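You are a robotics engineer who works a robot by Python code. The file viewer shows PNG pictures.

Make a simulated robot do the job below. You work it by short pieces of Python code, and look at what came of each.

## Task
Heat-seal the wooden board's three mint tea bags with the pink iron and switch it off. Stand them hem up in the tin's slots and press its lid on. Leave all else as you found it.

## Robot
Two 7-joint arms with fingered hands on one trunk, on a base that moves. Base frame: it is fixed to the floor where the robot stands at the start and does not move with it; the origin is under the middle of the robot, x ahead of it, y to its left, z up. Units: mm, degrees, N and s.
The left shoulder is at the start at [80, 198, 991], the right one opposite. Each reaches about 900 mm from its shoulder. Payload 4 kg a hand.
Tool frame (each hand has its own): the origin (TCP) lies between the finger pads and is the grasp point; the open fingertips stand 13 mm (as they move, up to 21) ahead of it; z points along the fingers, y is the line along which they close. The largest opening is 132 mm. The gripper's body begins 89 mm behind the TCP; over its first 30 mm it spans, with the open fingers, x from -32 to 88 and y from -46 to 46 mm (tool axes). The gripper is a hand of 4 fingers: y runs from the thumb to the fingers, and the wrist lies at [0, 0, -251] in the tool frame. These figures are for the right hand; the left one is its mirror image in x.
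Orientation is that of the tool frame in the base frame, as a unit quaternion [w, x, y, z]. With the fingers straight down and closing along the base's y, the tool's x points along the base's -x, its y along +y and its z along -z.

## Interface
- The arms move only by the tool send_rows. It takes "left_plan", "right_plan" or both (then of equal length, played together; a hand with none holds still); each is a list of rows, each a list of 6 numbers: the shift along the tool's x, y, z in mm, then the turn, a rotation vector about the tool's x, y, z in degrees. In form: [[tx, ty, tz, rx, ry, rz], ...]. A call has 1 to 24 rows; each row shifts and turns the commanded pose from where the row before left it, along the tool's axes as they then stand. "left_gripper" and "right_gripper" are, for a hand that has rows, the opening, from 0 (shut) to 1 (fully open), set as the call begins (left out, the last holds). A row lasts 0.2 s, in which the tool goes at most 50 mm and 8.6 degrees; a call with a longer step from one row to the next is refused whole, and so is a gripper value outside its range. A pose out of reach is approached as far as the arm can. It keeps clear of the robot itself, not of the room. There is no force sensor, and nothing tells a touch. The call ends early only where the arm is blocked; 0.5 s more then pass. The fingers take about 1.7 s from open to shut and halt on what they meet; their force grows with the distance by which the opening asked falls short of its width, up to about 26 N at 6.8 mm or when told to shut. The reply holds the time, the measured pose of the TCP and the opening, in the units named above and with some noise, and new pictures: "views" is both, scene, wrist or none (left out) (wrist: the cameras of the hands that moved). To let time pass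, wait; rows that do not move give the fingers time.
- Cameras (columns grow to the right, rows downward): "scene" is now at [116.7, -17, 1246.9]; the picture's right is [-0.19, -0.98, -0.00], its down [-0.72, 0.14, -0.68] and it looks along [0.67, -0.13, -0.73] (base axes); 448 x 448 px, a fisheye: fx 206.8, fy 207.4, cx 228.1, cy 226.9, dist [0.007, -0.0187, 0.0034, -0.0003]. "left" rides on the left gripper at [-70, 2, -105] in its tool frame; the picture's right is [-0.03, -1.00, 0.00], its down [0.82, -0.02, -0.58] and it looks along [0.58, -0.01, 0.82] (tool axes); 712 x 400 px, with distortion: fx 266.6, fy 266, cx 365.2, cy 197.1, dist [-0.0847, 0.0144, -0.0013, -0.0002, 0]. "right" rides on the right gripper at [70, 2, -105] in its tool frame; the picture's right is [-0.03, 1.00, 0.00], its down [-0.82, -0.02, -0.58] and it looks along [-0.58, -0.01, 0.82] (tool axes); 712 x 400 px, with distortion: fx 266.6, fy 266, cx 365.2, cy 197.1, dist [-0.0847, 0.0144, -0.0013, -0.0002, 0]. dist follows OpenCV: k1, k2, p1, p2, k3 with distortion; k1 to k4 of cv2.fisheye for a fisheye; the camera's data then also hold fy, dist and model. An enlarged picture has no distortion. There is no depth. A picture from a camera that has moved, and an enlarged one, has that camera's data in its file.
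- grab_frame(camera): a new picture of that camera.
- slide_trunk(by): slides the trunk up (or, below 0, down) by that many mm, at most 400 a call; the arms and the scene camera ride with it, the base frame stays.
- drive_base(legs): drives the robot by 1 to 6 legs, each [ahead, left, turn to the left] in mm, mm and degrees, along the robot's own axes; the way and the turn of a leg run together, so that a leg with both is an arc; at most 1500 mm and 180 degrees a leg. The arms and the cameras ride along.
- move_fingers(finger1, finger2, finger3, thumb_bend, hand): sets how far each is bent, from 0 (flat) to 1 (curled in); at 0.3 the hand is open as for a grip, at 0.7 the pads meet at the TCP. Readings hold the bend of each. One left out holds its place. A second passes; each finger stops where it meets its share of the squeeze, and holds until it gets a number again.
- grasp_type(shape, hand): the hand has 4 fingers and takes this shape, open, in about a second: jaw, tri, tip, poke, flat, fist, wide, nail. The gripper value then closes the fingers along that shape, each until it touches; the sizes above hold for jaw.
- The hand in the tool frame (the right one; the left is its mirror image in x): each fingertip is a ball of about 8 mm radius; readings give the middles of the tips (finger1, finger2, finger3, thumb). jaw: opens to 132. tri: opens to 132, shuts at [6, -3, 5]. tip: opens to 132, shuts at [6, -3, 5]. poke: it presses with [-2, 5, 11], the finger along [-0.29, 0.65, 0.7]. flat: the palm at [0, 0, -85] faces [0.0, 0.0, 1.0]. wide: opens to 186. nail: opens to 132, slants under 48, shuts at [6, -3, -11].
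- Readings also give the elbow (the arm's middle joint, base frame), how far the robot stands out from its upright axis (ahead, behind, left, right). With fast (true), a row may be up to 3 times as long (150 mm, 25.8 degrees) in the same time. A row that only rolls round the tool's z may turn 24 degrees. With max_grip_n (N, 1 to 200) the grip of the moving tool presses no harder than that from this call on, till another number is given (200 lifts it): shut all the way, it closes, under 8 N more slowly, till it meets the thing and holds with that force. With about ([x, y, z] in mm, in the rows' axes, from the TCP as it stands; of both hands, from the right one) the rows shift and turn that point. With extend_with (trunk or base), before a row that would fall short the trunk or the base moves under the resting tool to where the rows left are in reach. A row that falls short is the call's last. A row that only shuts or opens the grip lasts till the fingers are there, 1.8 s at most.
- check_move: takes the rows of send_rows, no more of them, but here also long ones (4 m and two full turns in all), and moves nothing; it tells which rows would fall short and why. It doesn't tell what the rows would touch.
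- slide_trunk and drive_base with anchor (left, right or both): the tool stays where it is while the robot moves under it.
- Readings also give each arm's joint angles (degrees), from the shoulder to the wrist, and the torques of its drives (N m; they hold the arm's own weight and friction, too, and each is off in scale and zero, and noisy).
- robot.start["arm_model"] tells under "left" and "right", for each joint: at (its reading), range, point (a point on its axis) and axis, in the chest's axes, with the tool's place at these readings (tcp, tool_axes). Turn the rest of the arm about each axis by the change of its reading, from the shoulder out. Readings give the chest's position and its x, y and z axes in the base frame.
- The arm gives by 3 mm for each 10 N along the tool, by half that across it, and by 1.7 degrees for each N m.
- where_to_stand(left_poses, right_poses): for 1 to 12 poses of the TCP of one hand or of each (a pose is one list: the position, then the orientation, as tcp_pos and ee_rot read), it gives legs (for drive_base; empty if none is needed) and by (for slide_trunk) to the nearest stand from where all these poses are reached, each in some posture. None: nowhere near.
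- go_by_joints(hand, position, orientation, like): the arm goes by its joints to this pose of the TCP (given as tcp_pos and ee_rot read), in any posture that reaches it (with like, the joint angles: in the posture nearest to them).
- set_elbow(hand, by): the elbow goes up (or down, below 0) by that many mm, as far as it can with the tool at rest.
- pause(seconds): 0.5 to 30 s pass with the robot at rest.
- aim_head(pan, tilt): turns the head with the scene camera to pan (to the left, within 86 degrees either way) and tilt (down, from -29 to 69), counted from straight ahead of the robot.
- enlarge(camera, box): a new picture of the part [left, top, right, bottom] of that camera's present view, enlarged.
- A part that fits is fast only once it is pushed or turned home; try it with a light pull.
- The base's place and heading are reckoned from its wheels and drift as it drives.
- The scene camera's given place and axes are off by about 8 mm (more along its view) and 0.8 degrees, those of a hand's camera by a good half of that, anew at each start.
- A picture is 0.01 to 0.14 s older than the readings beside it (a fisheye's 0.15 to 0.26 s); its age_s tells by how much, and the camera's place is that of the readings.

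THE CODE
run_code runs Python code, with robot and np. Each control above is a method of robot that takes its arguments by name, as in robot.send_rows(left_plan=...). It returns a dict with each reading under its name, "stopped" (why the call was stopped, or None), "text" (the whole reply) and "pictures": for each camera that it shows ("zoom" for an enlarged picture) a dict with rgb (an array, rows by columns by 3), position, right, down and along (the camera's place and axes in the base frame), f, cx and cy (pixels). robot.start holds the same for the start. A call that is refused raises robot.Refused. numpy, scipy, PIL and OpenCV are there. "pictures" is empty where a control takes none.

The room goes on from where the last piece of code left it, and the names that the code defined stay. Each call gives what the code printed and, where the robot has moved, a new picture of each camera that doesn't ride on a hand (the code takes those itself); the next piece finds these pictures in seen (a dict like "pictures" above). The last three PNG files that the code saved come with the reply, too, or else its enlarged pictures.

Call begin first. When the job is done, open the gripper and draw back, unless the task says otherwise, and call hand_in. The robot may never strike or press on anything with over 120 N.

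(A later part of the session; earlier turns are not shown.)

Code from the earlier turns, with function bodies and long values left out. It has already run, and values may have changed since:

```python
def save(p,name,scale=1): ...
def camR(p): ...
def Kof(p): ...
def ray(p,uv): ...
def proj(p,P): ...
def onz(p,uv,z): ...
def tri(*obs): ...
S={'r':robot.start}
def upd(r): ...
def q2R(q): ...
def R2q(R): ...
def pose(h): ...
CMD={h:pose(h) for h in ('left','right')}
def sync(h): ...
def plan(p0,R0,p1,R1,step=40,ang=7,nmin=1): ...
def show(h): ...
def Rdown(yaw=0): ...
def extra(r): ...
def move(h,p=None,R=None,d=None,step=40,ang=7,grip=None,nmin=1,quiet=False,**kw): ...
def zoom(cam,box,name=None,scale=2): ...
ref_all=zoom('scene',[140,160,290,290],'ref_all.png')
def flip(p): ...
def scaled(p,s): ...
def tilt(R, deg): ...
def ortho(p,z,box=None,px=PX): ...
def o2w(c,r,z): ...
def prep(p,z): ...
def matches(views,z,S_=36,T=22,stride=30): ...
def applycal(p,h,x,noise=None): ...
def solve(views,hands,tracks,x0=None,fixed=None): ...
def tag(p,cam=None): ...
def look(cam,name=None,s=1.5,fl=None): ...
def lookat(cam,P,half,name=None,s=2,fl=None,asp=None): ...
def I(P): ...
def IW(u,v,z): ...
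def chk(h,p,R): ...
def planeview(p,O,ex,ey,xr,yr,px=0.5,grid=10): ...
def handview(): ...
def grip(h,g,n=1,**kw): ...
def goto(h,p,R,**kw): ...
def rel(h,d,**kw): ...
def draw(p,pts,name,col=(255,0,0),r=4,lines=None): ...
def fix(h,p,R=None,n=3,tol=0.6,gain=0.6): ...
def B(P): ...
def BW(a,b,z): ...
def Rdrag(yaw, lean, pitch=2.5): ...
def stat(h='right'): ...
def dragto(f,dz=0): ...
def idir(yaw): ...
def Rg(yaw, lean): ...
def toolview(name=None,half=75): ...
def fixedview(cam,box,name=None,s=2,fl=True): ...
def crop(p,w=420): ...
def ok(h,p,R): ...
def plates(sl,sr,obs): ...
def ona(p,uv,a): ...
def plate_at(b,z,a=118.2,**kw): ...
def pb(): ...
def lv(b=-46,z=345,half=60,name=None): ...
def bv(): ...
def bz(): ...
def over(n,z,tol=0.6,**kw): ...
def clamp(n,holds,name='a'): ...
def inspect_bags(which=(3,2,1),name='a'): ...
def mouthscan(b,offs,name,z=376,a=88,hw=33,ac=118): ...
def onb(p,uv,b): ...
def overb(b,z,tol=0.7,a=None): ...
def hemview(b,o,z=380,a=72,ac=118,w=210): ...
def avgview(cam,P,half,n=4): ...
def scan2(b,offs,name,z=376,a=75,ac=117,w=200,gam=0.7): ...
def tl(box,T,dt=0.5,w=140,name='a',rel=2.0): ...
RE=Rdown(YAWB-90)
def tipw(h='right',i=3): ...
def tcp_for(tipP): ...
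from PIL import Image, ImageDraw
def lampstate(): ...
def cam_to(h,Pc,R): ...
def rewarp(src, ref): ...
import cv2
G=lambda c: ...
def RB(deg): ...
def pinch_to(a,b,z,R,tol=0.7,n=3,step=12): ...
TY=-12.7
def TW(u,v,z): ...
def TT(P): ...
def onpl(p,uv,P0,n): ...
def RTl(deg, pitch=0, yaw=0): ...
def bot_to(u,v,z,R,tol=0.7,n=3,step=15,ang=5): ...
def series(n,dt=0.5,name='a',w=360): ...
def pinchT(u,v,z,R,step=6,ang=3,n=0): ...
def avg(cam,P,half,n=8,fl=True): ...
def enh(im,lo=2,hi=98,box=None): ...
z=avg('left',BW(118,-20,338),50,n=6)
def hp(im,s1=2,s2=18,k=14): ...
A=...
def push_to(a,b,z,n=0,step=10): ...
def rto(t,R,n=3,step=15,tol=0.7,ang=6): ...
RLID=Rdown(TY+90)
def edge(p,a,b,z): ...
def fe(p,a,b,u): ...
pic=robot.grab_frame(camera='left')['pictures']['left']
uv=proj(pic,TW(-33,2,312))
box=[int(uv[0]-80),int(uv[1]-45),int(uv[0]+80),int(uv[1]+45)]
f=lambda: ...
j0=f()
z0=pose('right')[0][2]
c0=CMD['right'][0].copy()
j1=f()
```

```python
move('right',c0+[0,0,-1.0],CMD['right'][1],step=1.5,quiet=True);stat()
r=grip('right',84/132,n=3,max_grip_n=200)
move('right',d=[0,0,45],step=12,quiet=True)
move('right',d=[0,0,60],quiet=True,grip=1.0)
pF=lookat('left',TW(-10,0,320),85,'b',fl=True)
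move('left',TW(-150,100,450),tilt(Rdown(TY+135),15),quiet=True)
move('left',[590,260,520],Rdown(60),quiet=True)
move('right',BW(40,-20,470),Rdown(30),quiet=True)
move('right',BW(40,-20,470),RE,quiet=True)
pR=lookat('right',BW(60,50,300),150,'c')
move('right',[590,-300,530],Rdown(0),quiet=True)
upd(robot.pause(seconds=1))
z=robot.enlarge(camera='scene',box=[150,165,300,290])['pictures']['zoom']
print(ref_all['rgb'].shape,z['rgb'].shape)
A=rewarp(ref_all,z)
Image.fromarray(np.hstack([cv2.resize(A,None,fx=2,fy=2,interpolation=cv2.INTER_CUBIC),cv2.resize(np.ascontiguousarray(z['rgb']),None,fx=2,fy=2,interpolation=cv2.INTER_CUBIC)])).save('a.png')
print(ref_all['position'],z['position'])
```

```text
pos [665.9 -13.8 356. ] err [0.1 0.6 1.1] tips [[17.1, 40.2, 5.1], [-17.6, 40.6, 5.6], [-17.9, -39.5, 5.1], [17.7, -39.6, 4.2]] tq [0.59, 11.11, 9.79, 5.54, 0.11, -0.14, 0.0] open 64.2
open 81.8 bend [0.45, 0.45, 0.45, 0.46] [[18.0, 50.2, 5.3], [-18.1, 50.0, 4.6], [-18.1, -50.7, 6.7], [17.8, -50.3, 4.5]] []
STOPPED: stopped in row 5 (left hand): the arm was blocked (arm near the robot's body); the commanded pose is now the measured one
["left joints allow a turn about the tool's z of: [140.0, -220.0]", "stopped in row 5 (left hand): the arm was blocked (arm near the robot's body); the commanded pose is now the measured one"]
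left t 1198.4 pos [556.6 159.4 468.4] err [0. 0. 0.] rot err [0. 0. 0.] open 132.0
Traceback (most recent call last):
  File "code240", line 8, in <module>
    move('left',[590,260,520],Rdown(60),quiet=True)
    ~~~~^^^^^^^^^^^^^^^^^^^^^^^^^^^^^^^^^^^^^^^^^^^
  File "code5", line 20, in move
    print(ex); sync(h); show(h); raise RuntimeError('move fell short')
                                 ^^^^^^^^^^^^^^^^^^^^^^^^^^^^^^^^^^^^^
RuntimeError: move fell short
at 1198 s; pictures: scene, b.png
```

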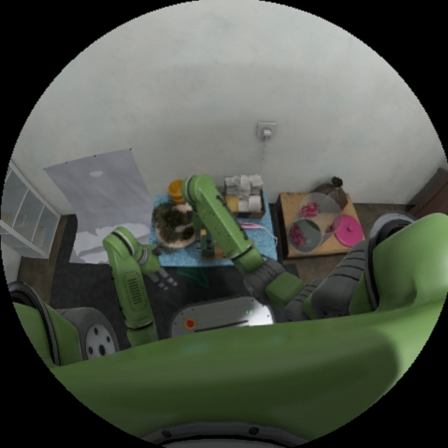

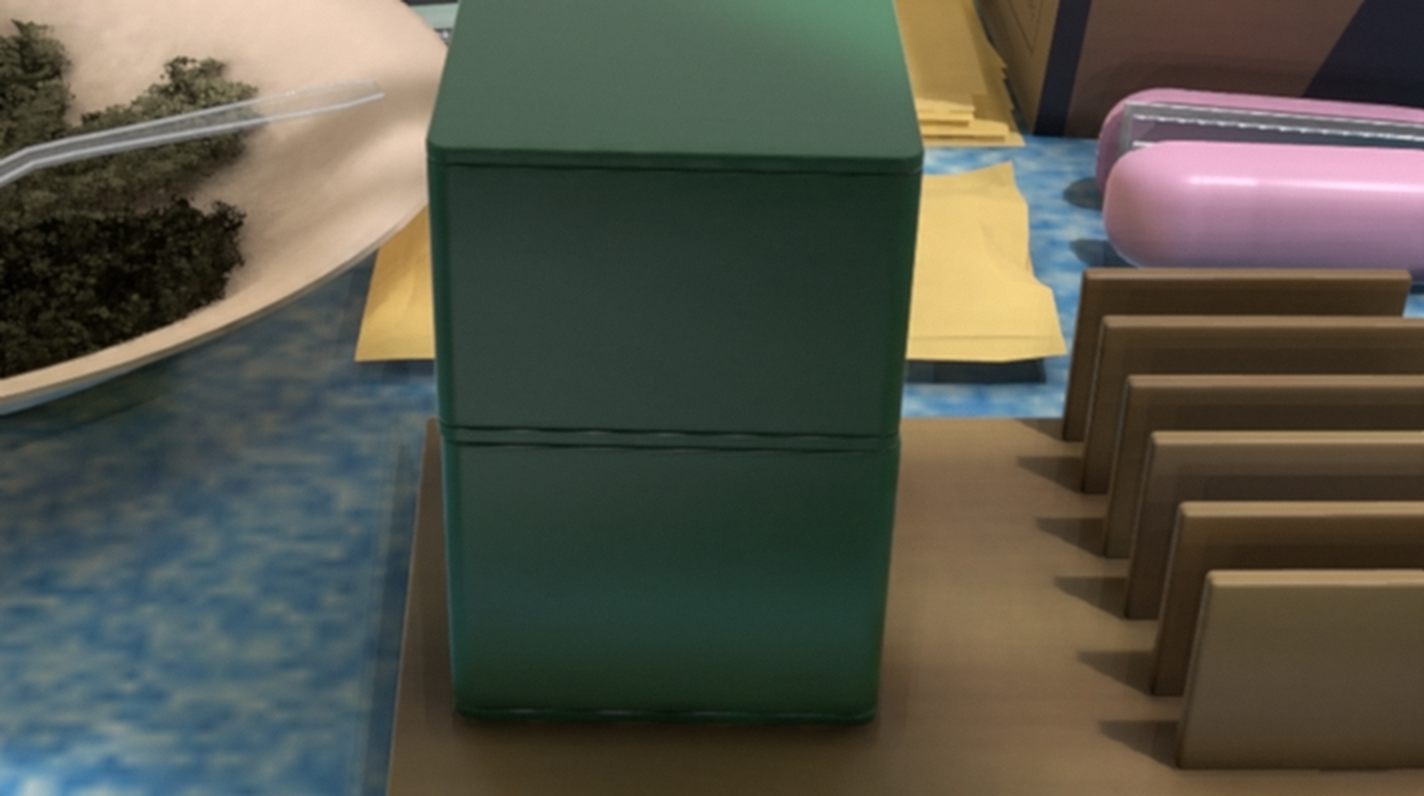

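```python
r=upd(robot.pause(seconds=0.5));print(r['text'])
sync('left')
print(ok('right',BW(40,-20,470),Rdown(30)))
print(ok('left',[640,260,480],CMD['left'][1]))
zoom('scene',[60,150,300,390],'a.png')
```

```text
time: 1198.9
left_tcp_pos: [556.1, 156.8, 468.6]
left_ee_rot: [0.048, 0.782, -0.616, 0.086]
left_opening: 132.0
left_shape: jaw
left_bend: [0.3, 0.3, 0.3, 0.3]
left_fingertips: [[-18.3, 74.5, 6.6], [17.6, 73.7, 6.1], [18.0, -73.9, 4.9], [-18.8, -75.2, 5.0]]
left_joint angles: [1.3, -37.5, 43.5, 109.4, 134.5, 143.7, -39.9]
left_joint torques: [0.58, 2.48, 7.47, 5.54, 0.12, 0.27, 0.06]
left_elbow: [245.8, 197.2, 614.3]
right_tcp_pos: [667.0, -15.2, 459.2]
right_ee_rot: [0.001, -0.624, 0.782, -0.002]
right_opening: 131.7
right_shape: jaw
right_bend: [0.3, 0.3, 0.3, 0.3]
right_fingertips: [[18.2, 74.0, 5.3], [-17.2, 73.3, 5.4], [-18.4, -73.2, 5.0], [17.8, -73.7, 4.9]]
right_joint angles: [-26.2, 0.3, 31.3, 82.1, 118.1, 150.0, -22.9]
right_joint torques: [0.31, 10.83, 10.82, 5.91, -0.03, -0.05, 0.01]
right_elbow: [400.9, -144.5, 616.9]
trunk travel left (down, up): [-320.0, 520.0]
robot x, y, heading: [214.7, 1.6, -0.1]
stands out: [540.0, 275.0, 275.0, 288.0]
chest position: [213.8, 0.5, 913.2]
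chest axes: [[1.0, -0.0001, -0.0013], [0.0001, 1.0, -0.0004], [0.0013, 0.0004, 1.0]]
head pan, tilt: [-11.9, 62.0]
(True, 'every row is in reach')
(True, 'every row is in reach')
at 1199 s; pictures: scene, a.png
```

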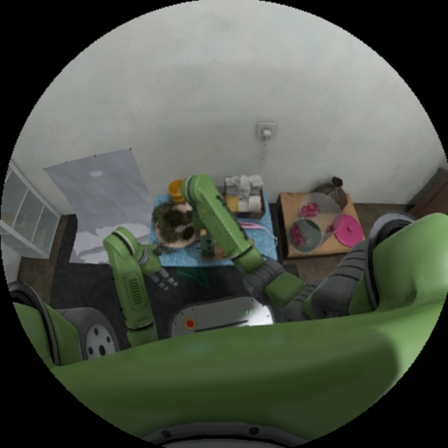

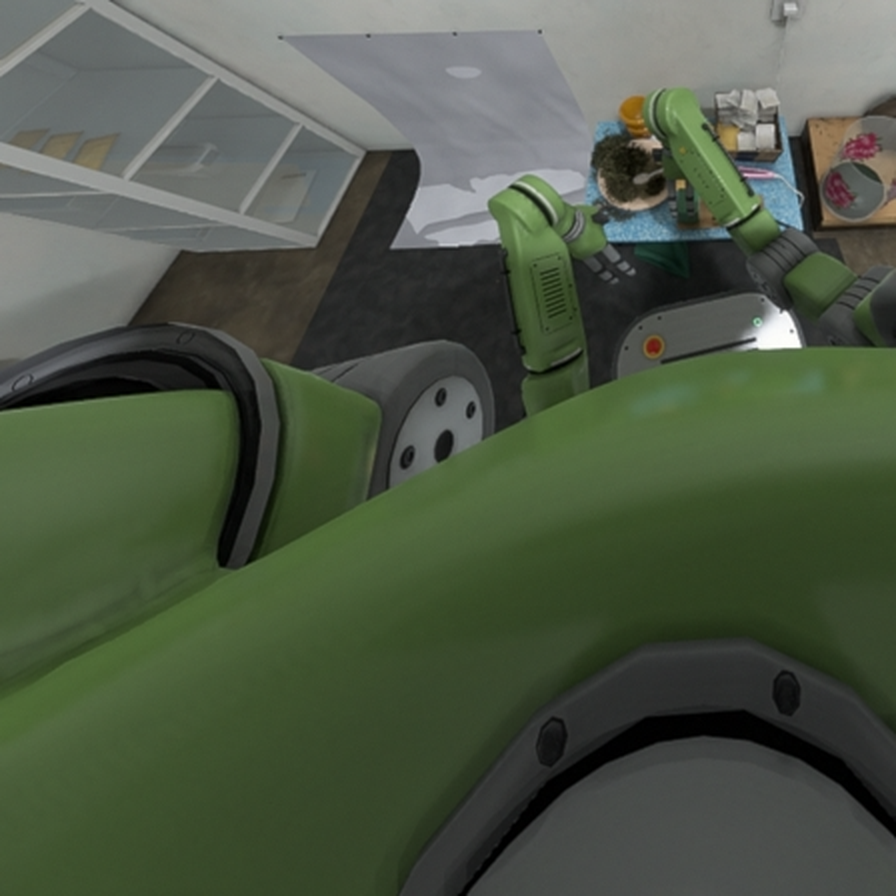

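```python
move('left',[610,190,468],CMD['left'][1],step=10,quiet=True);print(S['r']['left_elbow'])
move('left',[670,300,475],CMD['left'][1],step=20,quiet=True);print(S['r']['left_elbow'])
move('right',BW(40,-20,465),Rdown(30),quiet=True,step=25)
move('right',BW(40,-10,460),RE,quiet=True,step=25)
pR=lookat('right',BW(70,50,300),150,'c')
t=[680,-330,490];print(ok('right',t,RE))
move('right',t,RE,quiet=True,step=25)
upd(robot.pause(seconds=1))
z=robot.enlarge(camera='scene',box=[150,165,300,290])['pictures']['zoom']
A=rewarp(ref_all,z)
Image.fromarray(np.hstack([cv2.resize(A,None,fx=2,fy=2,interpolation=cv2.INTER_CUBIC),cv2.resize(np.ascontiguousarray(z['rgb']),None,fx=2,fy=2,interpolation=cv2.INTER_CUBIC)])).save('a.png')
print(ref_all['position'],z['position'],S['r']['left_opening'],S['r']['right_opening'])
```

```text
[299.2, 202.9, 617.7]
[376.2, 232.5, 636.2]
(True, 'every row is in reach')
[ 313.   -14.1 1160.2] [ 314.   -13.8 1168. ] 132.0 131.7
at 1210 s; pictures: scene, c.png, a.png
```

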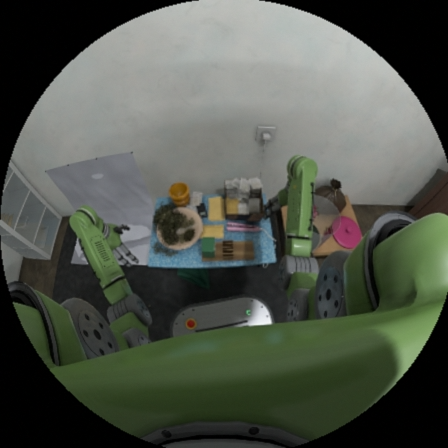

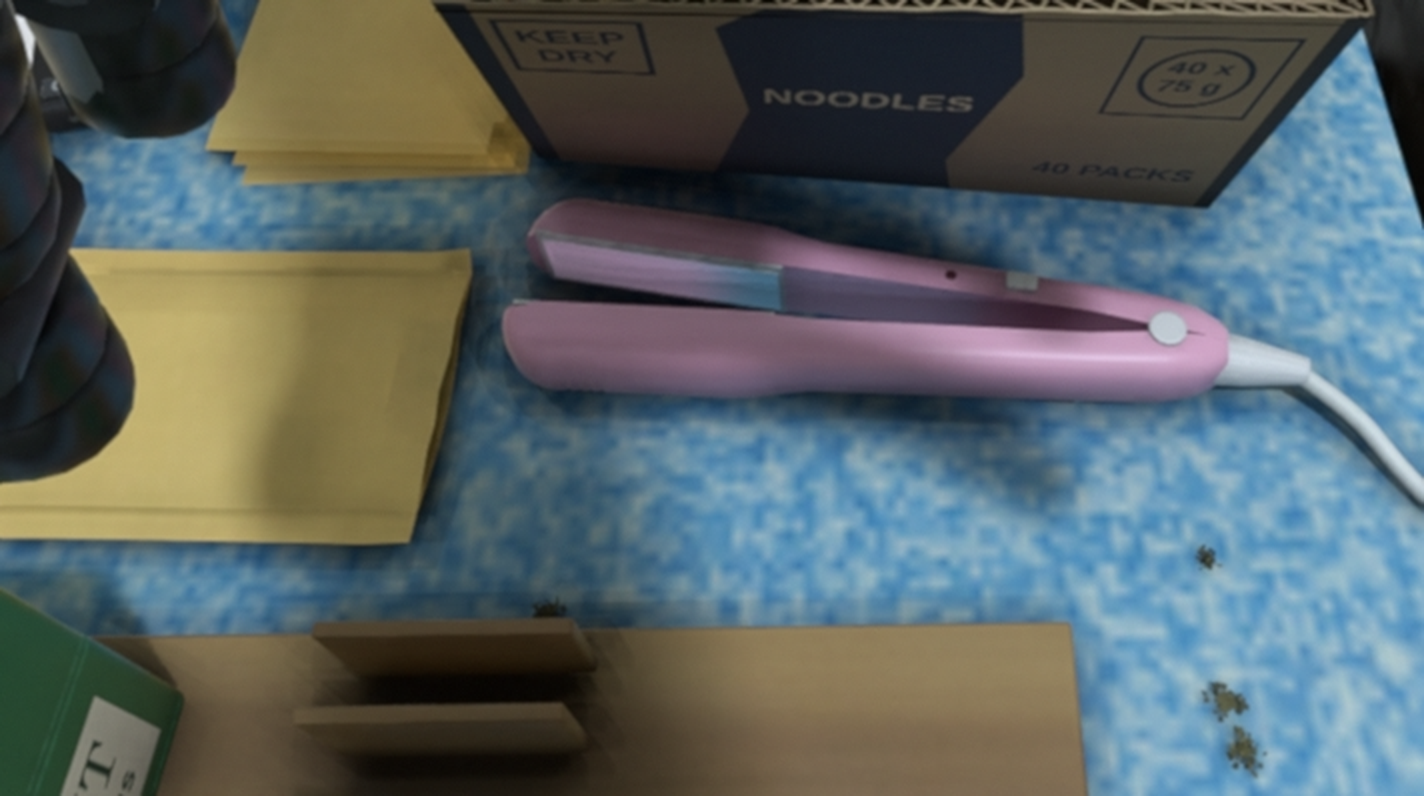

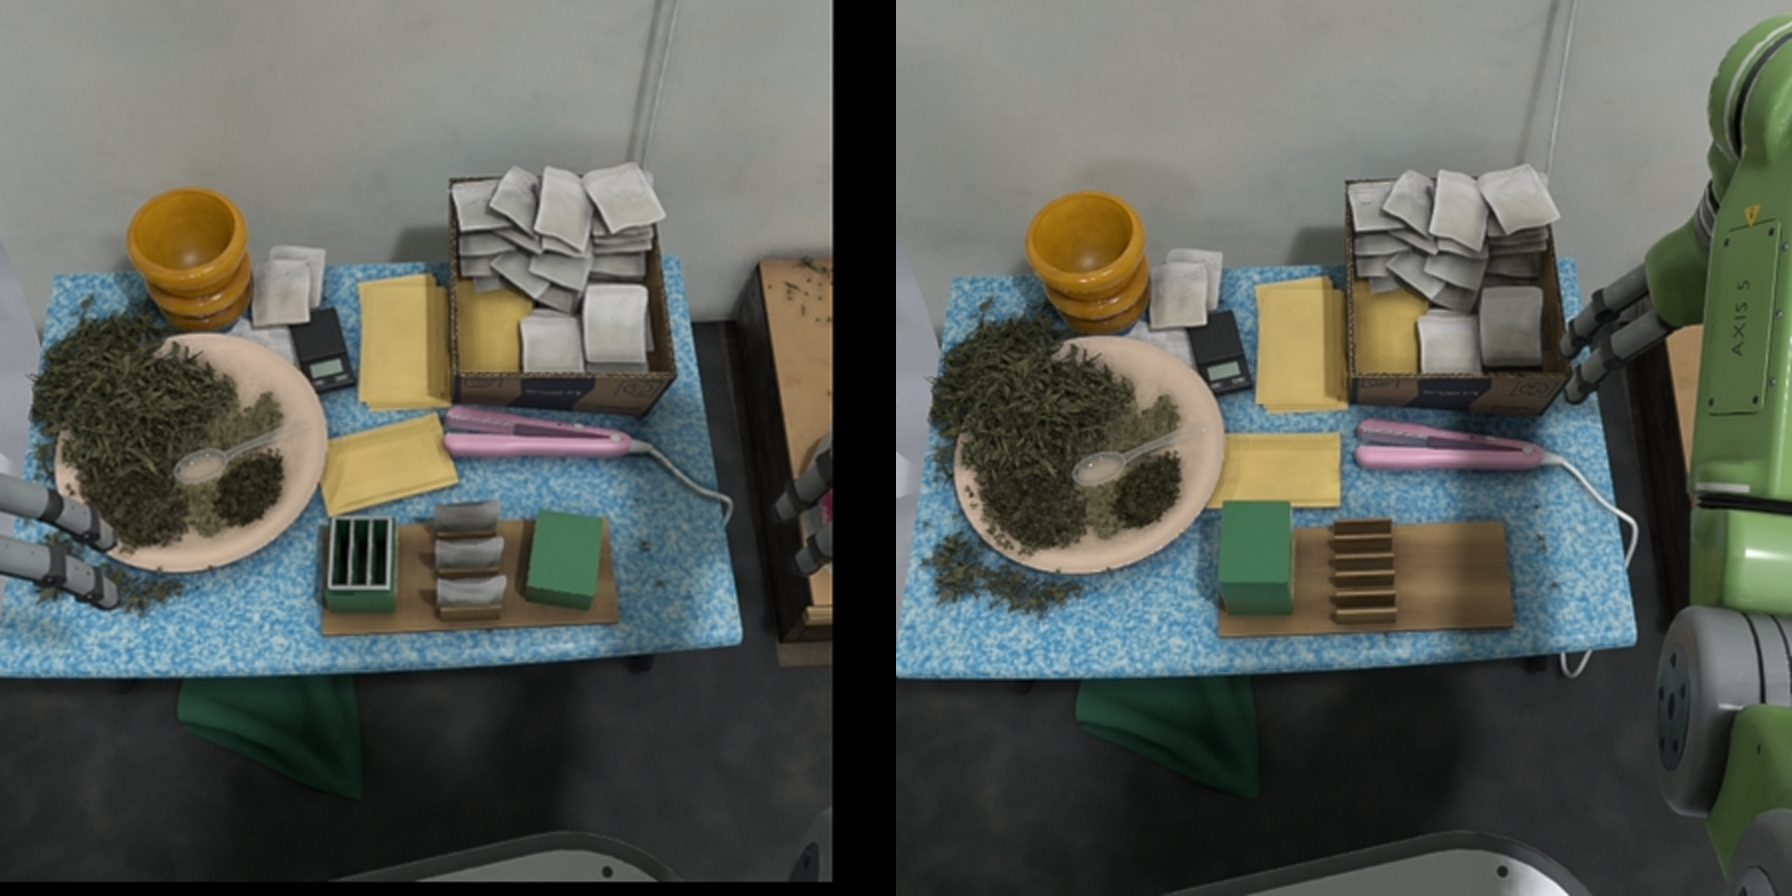

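Request:
hand_in()

```text
Handed in.
```

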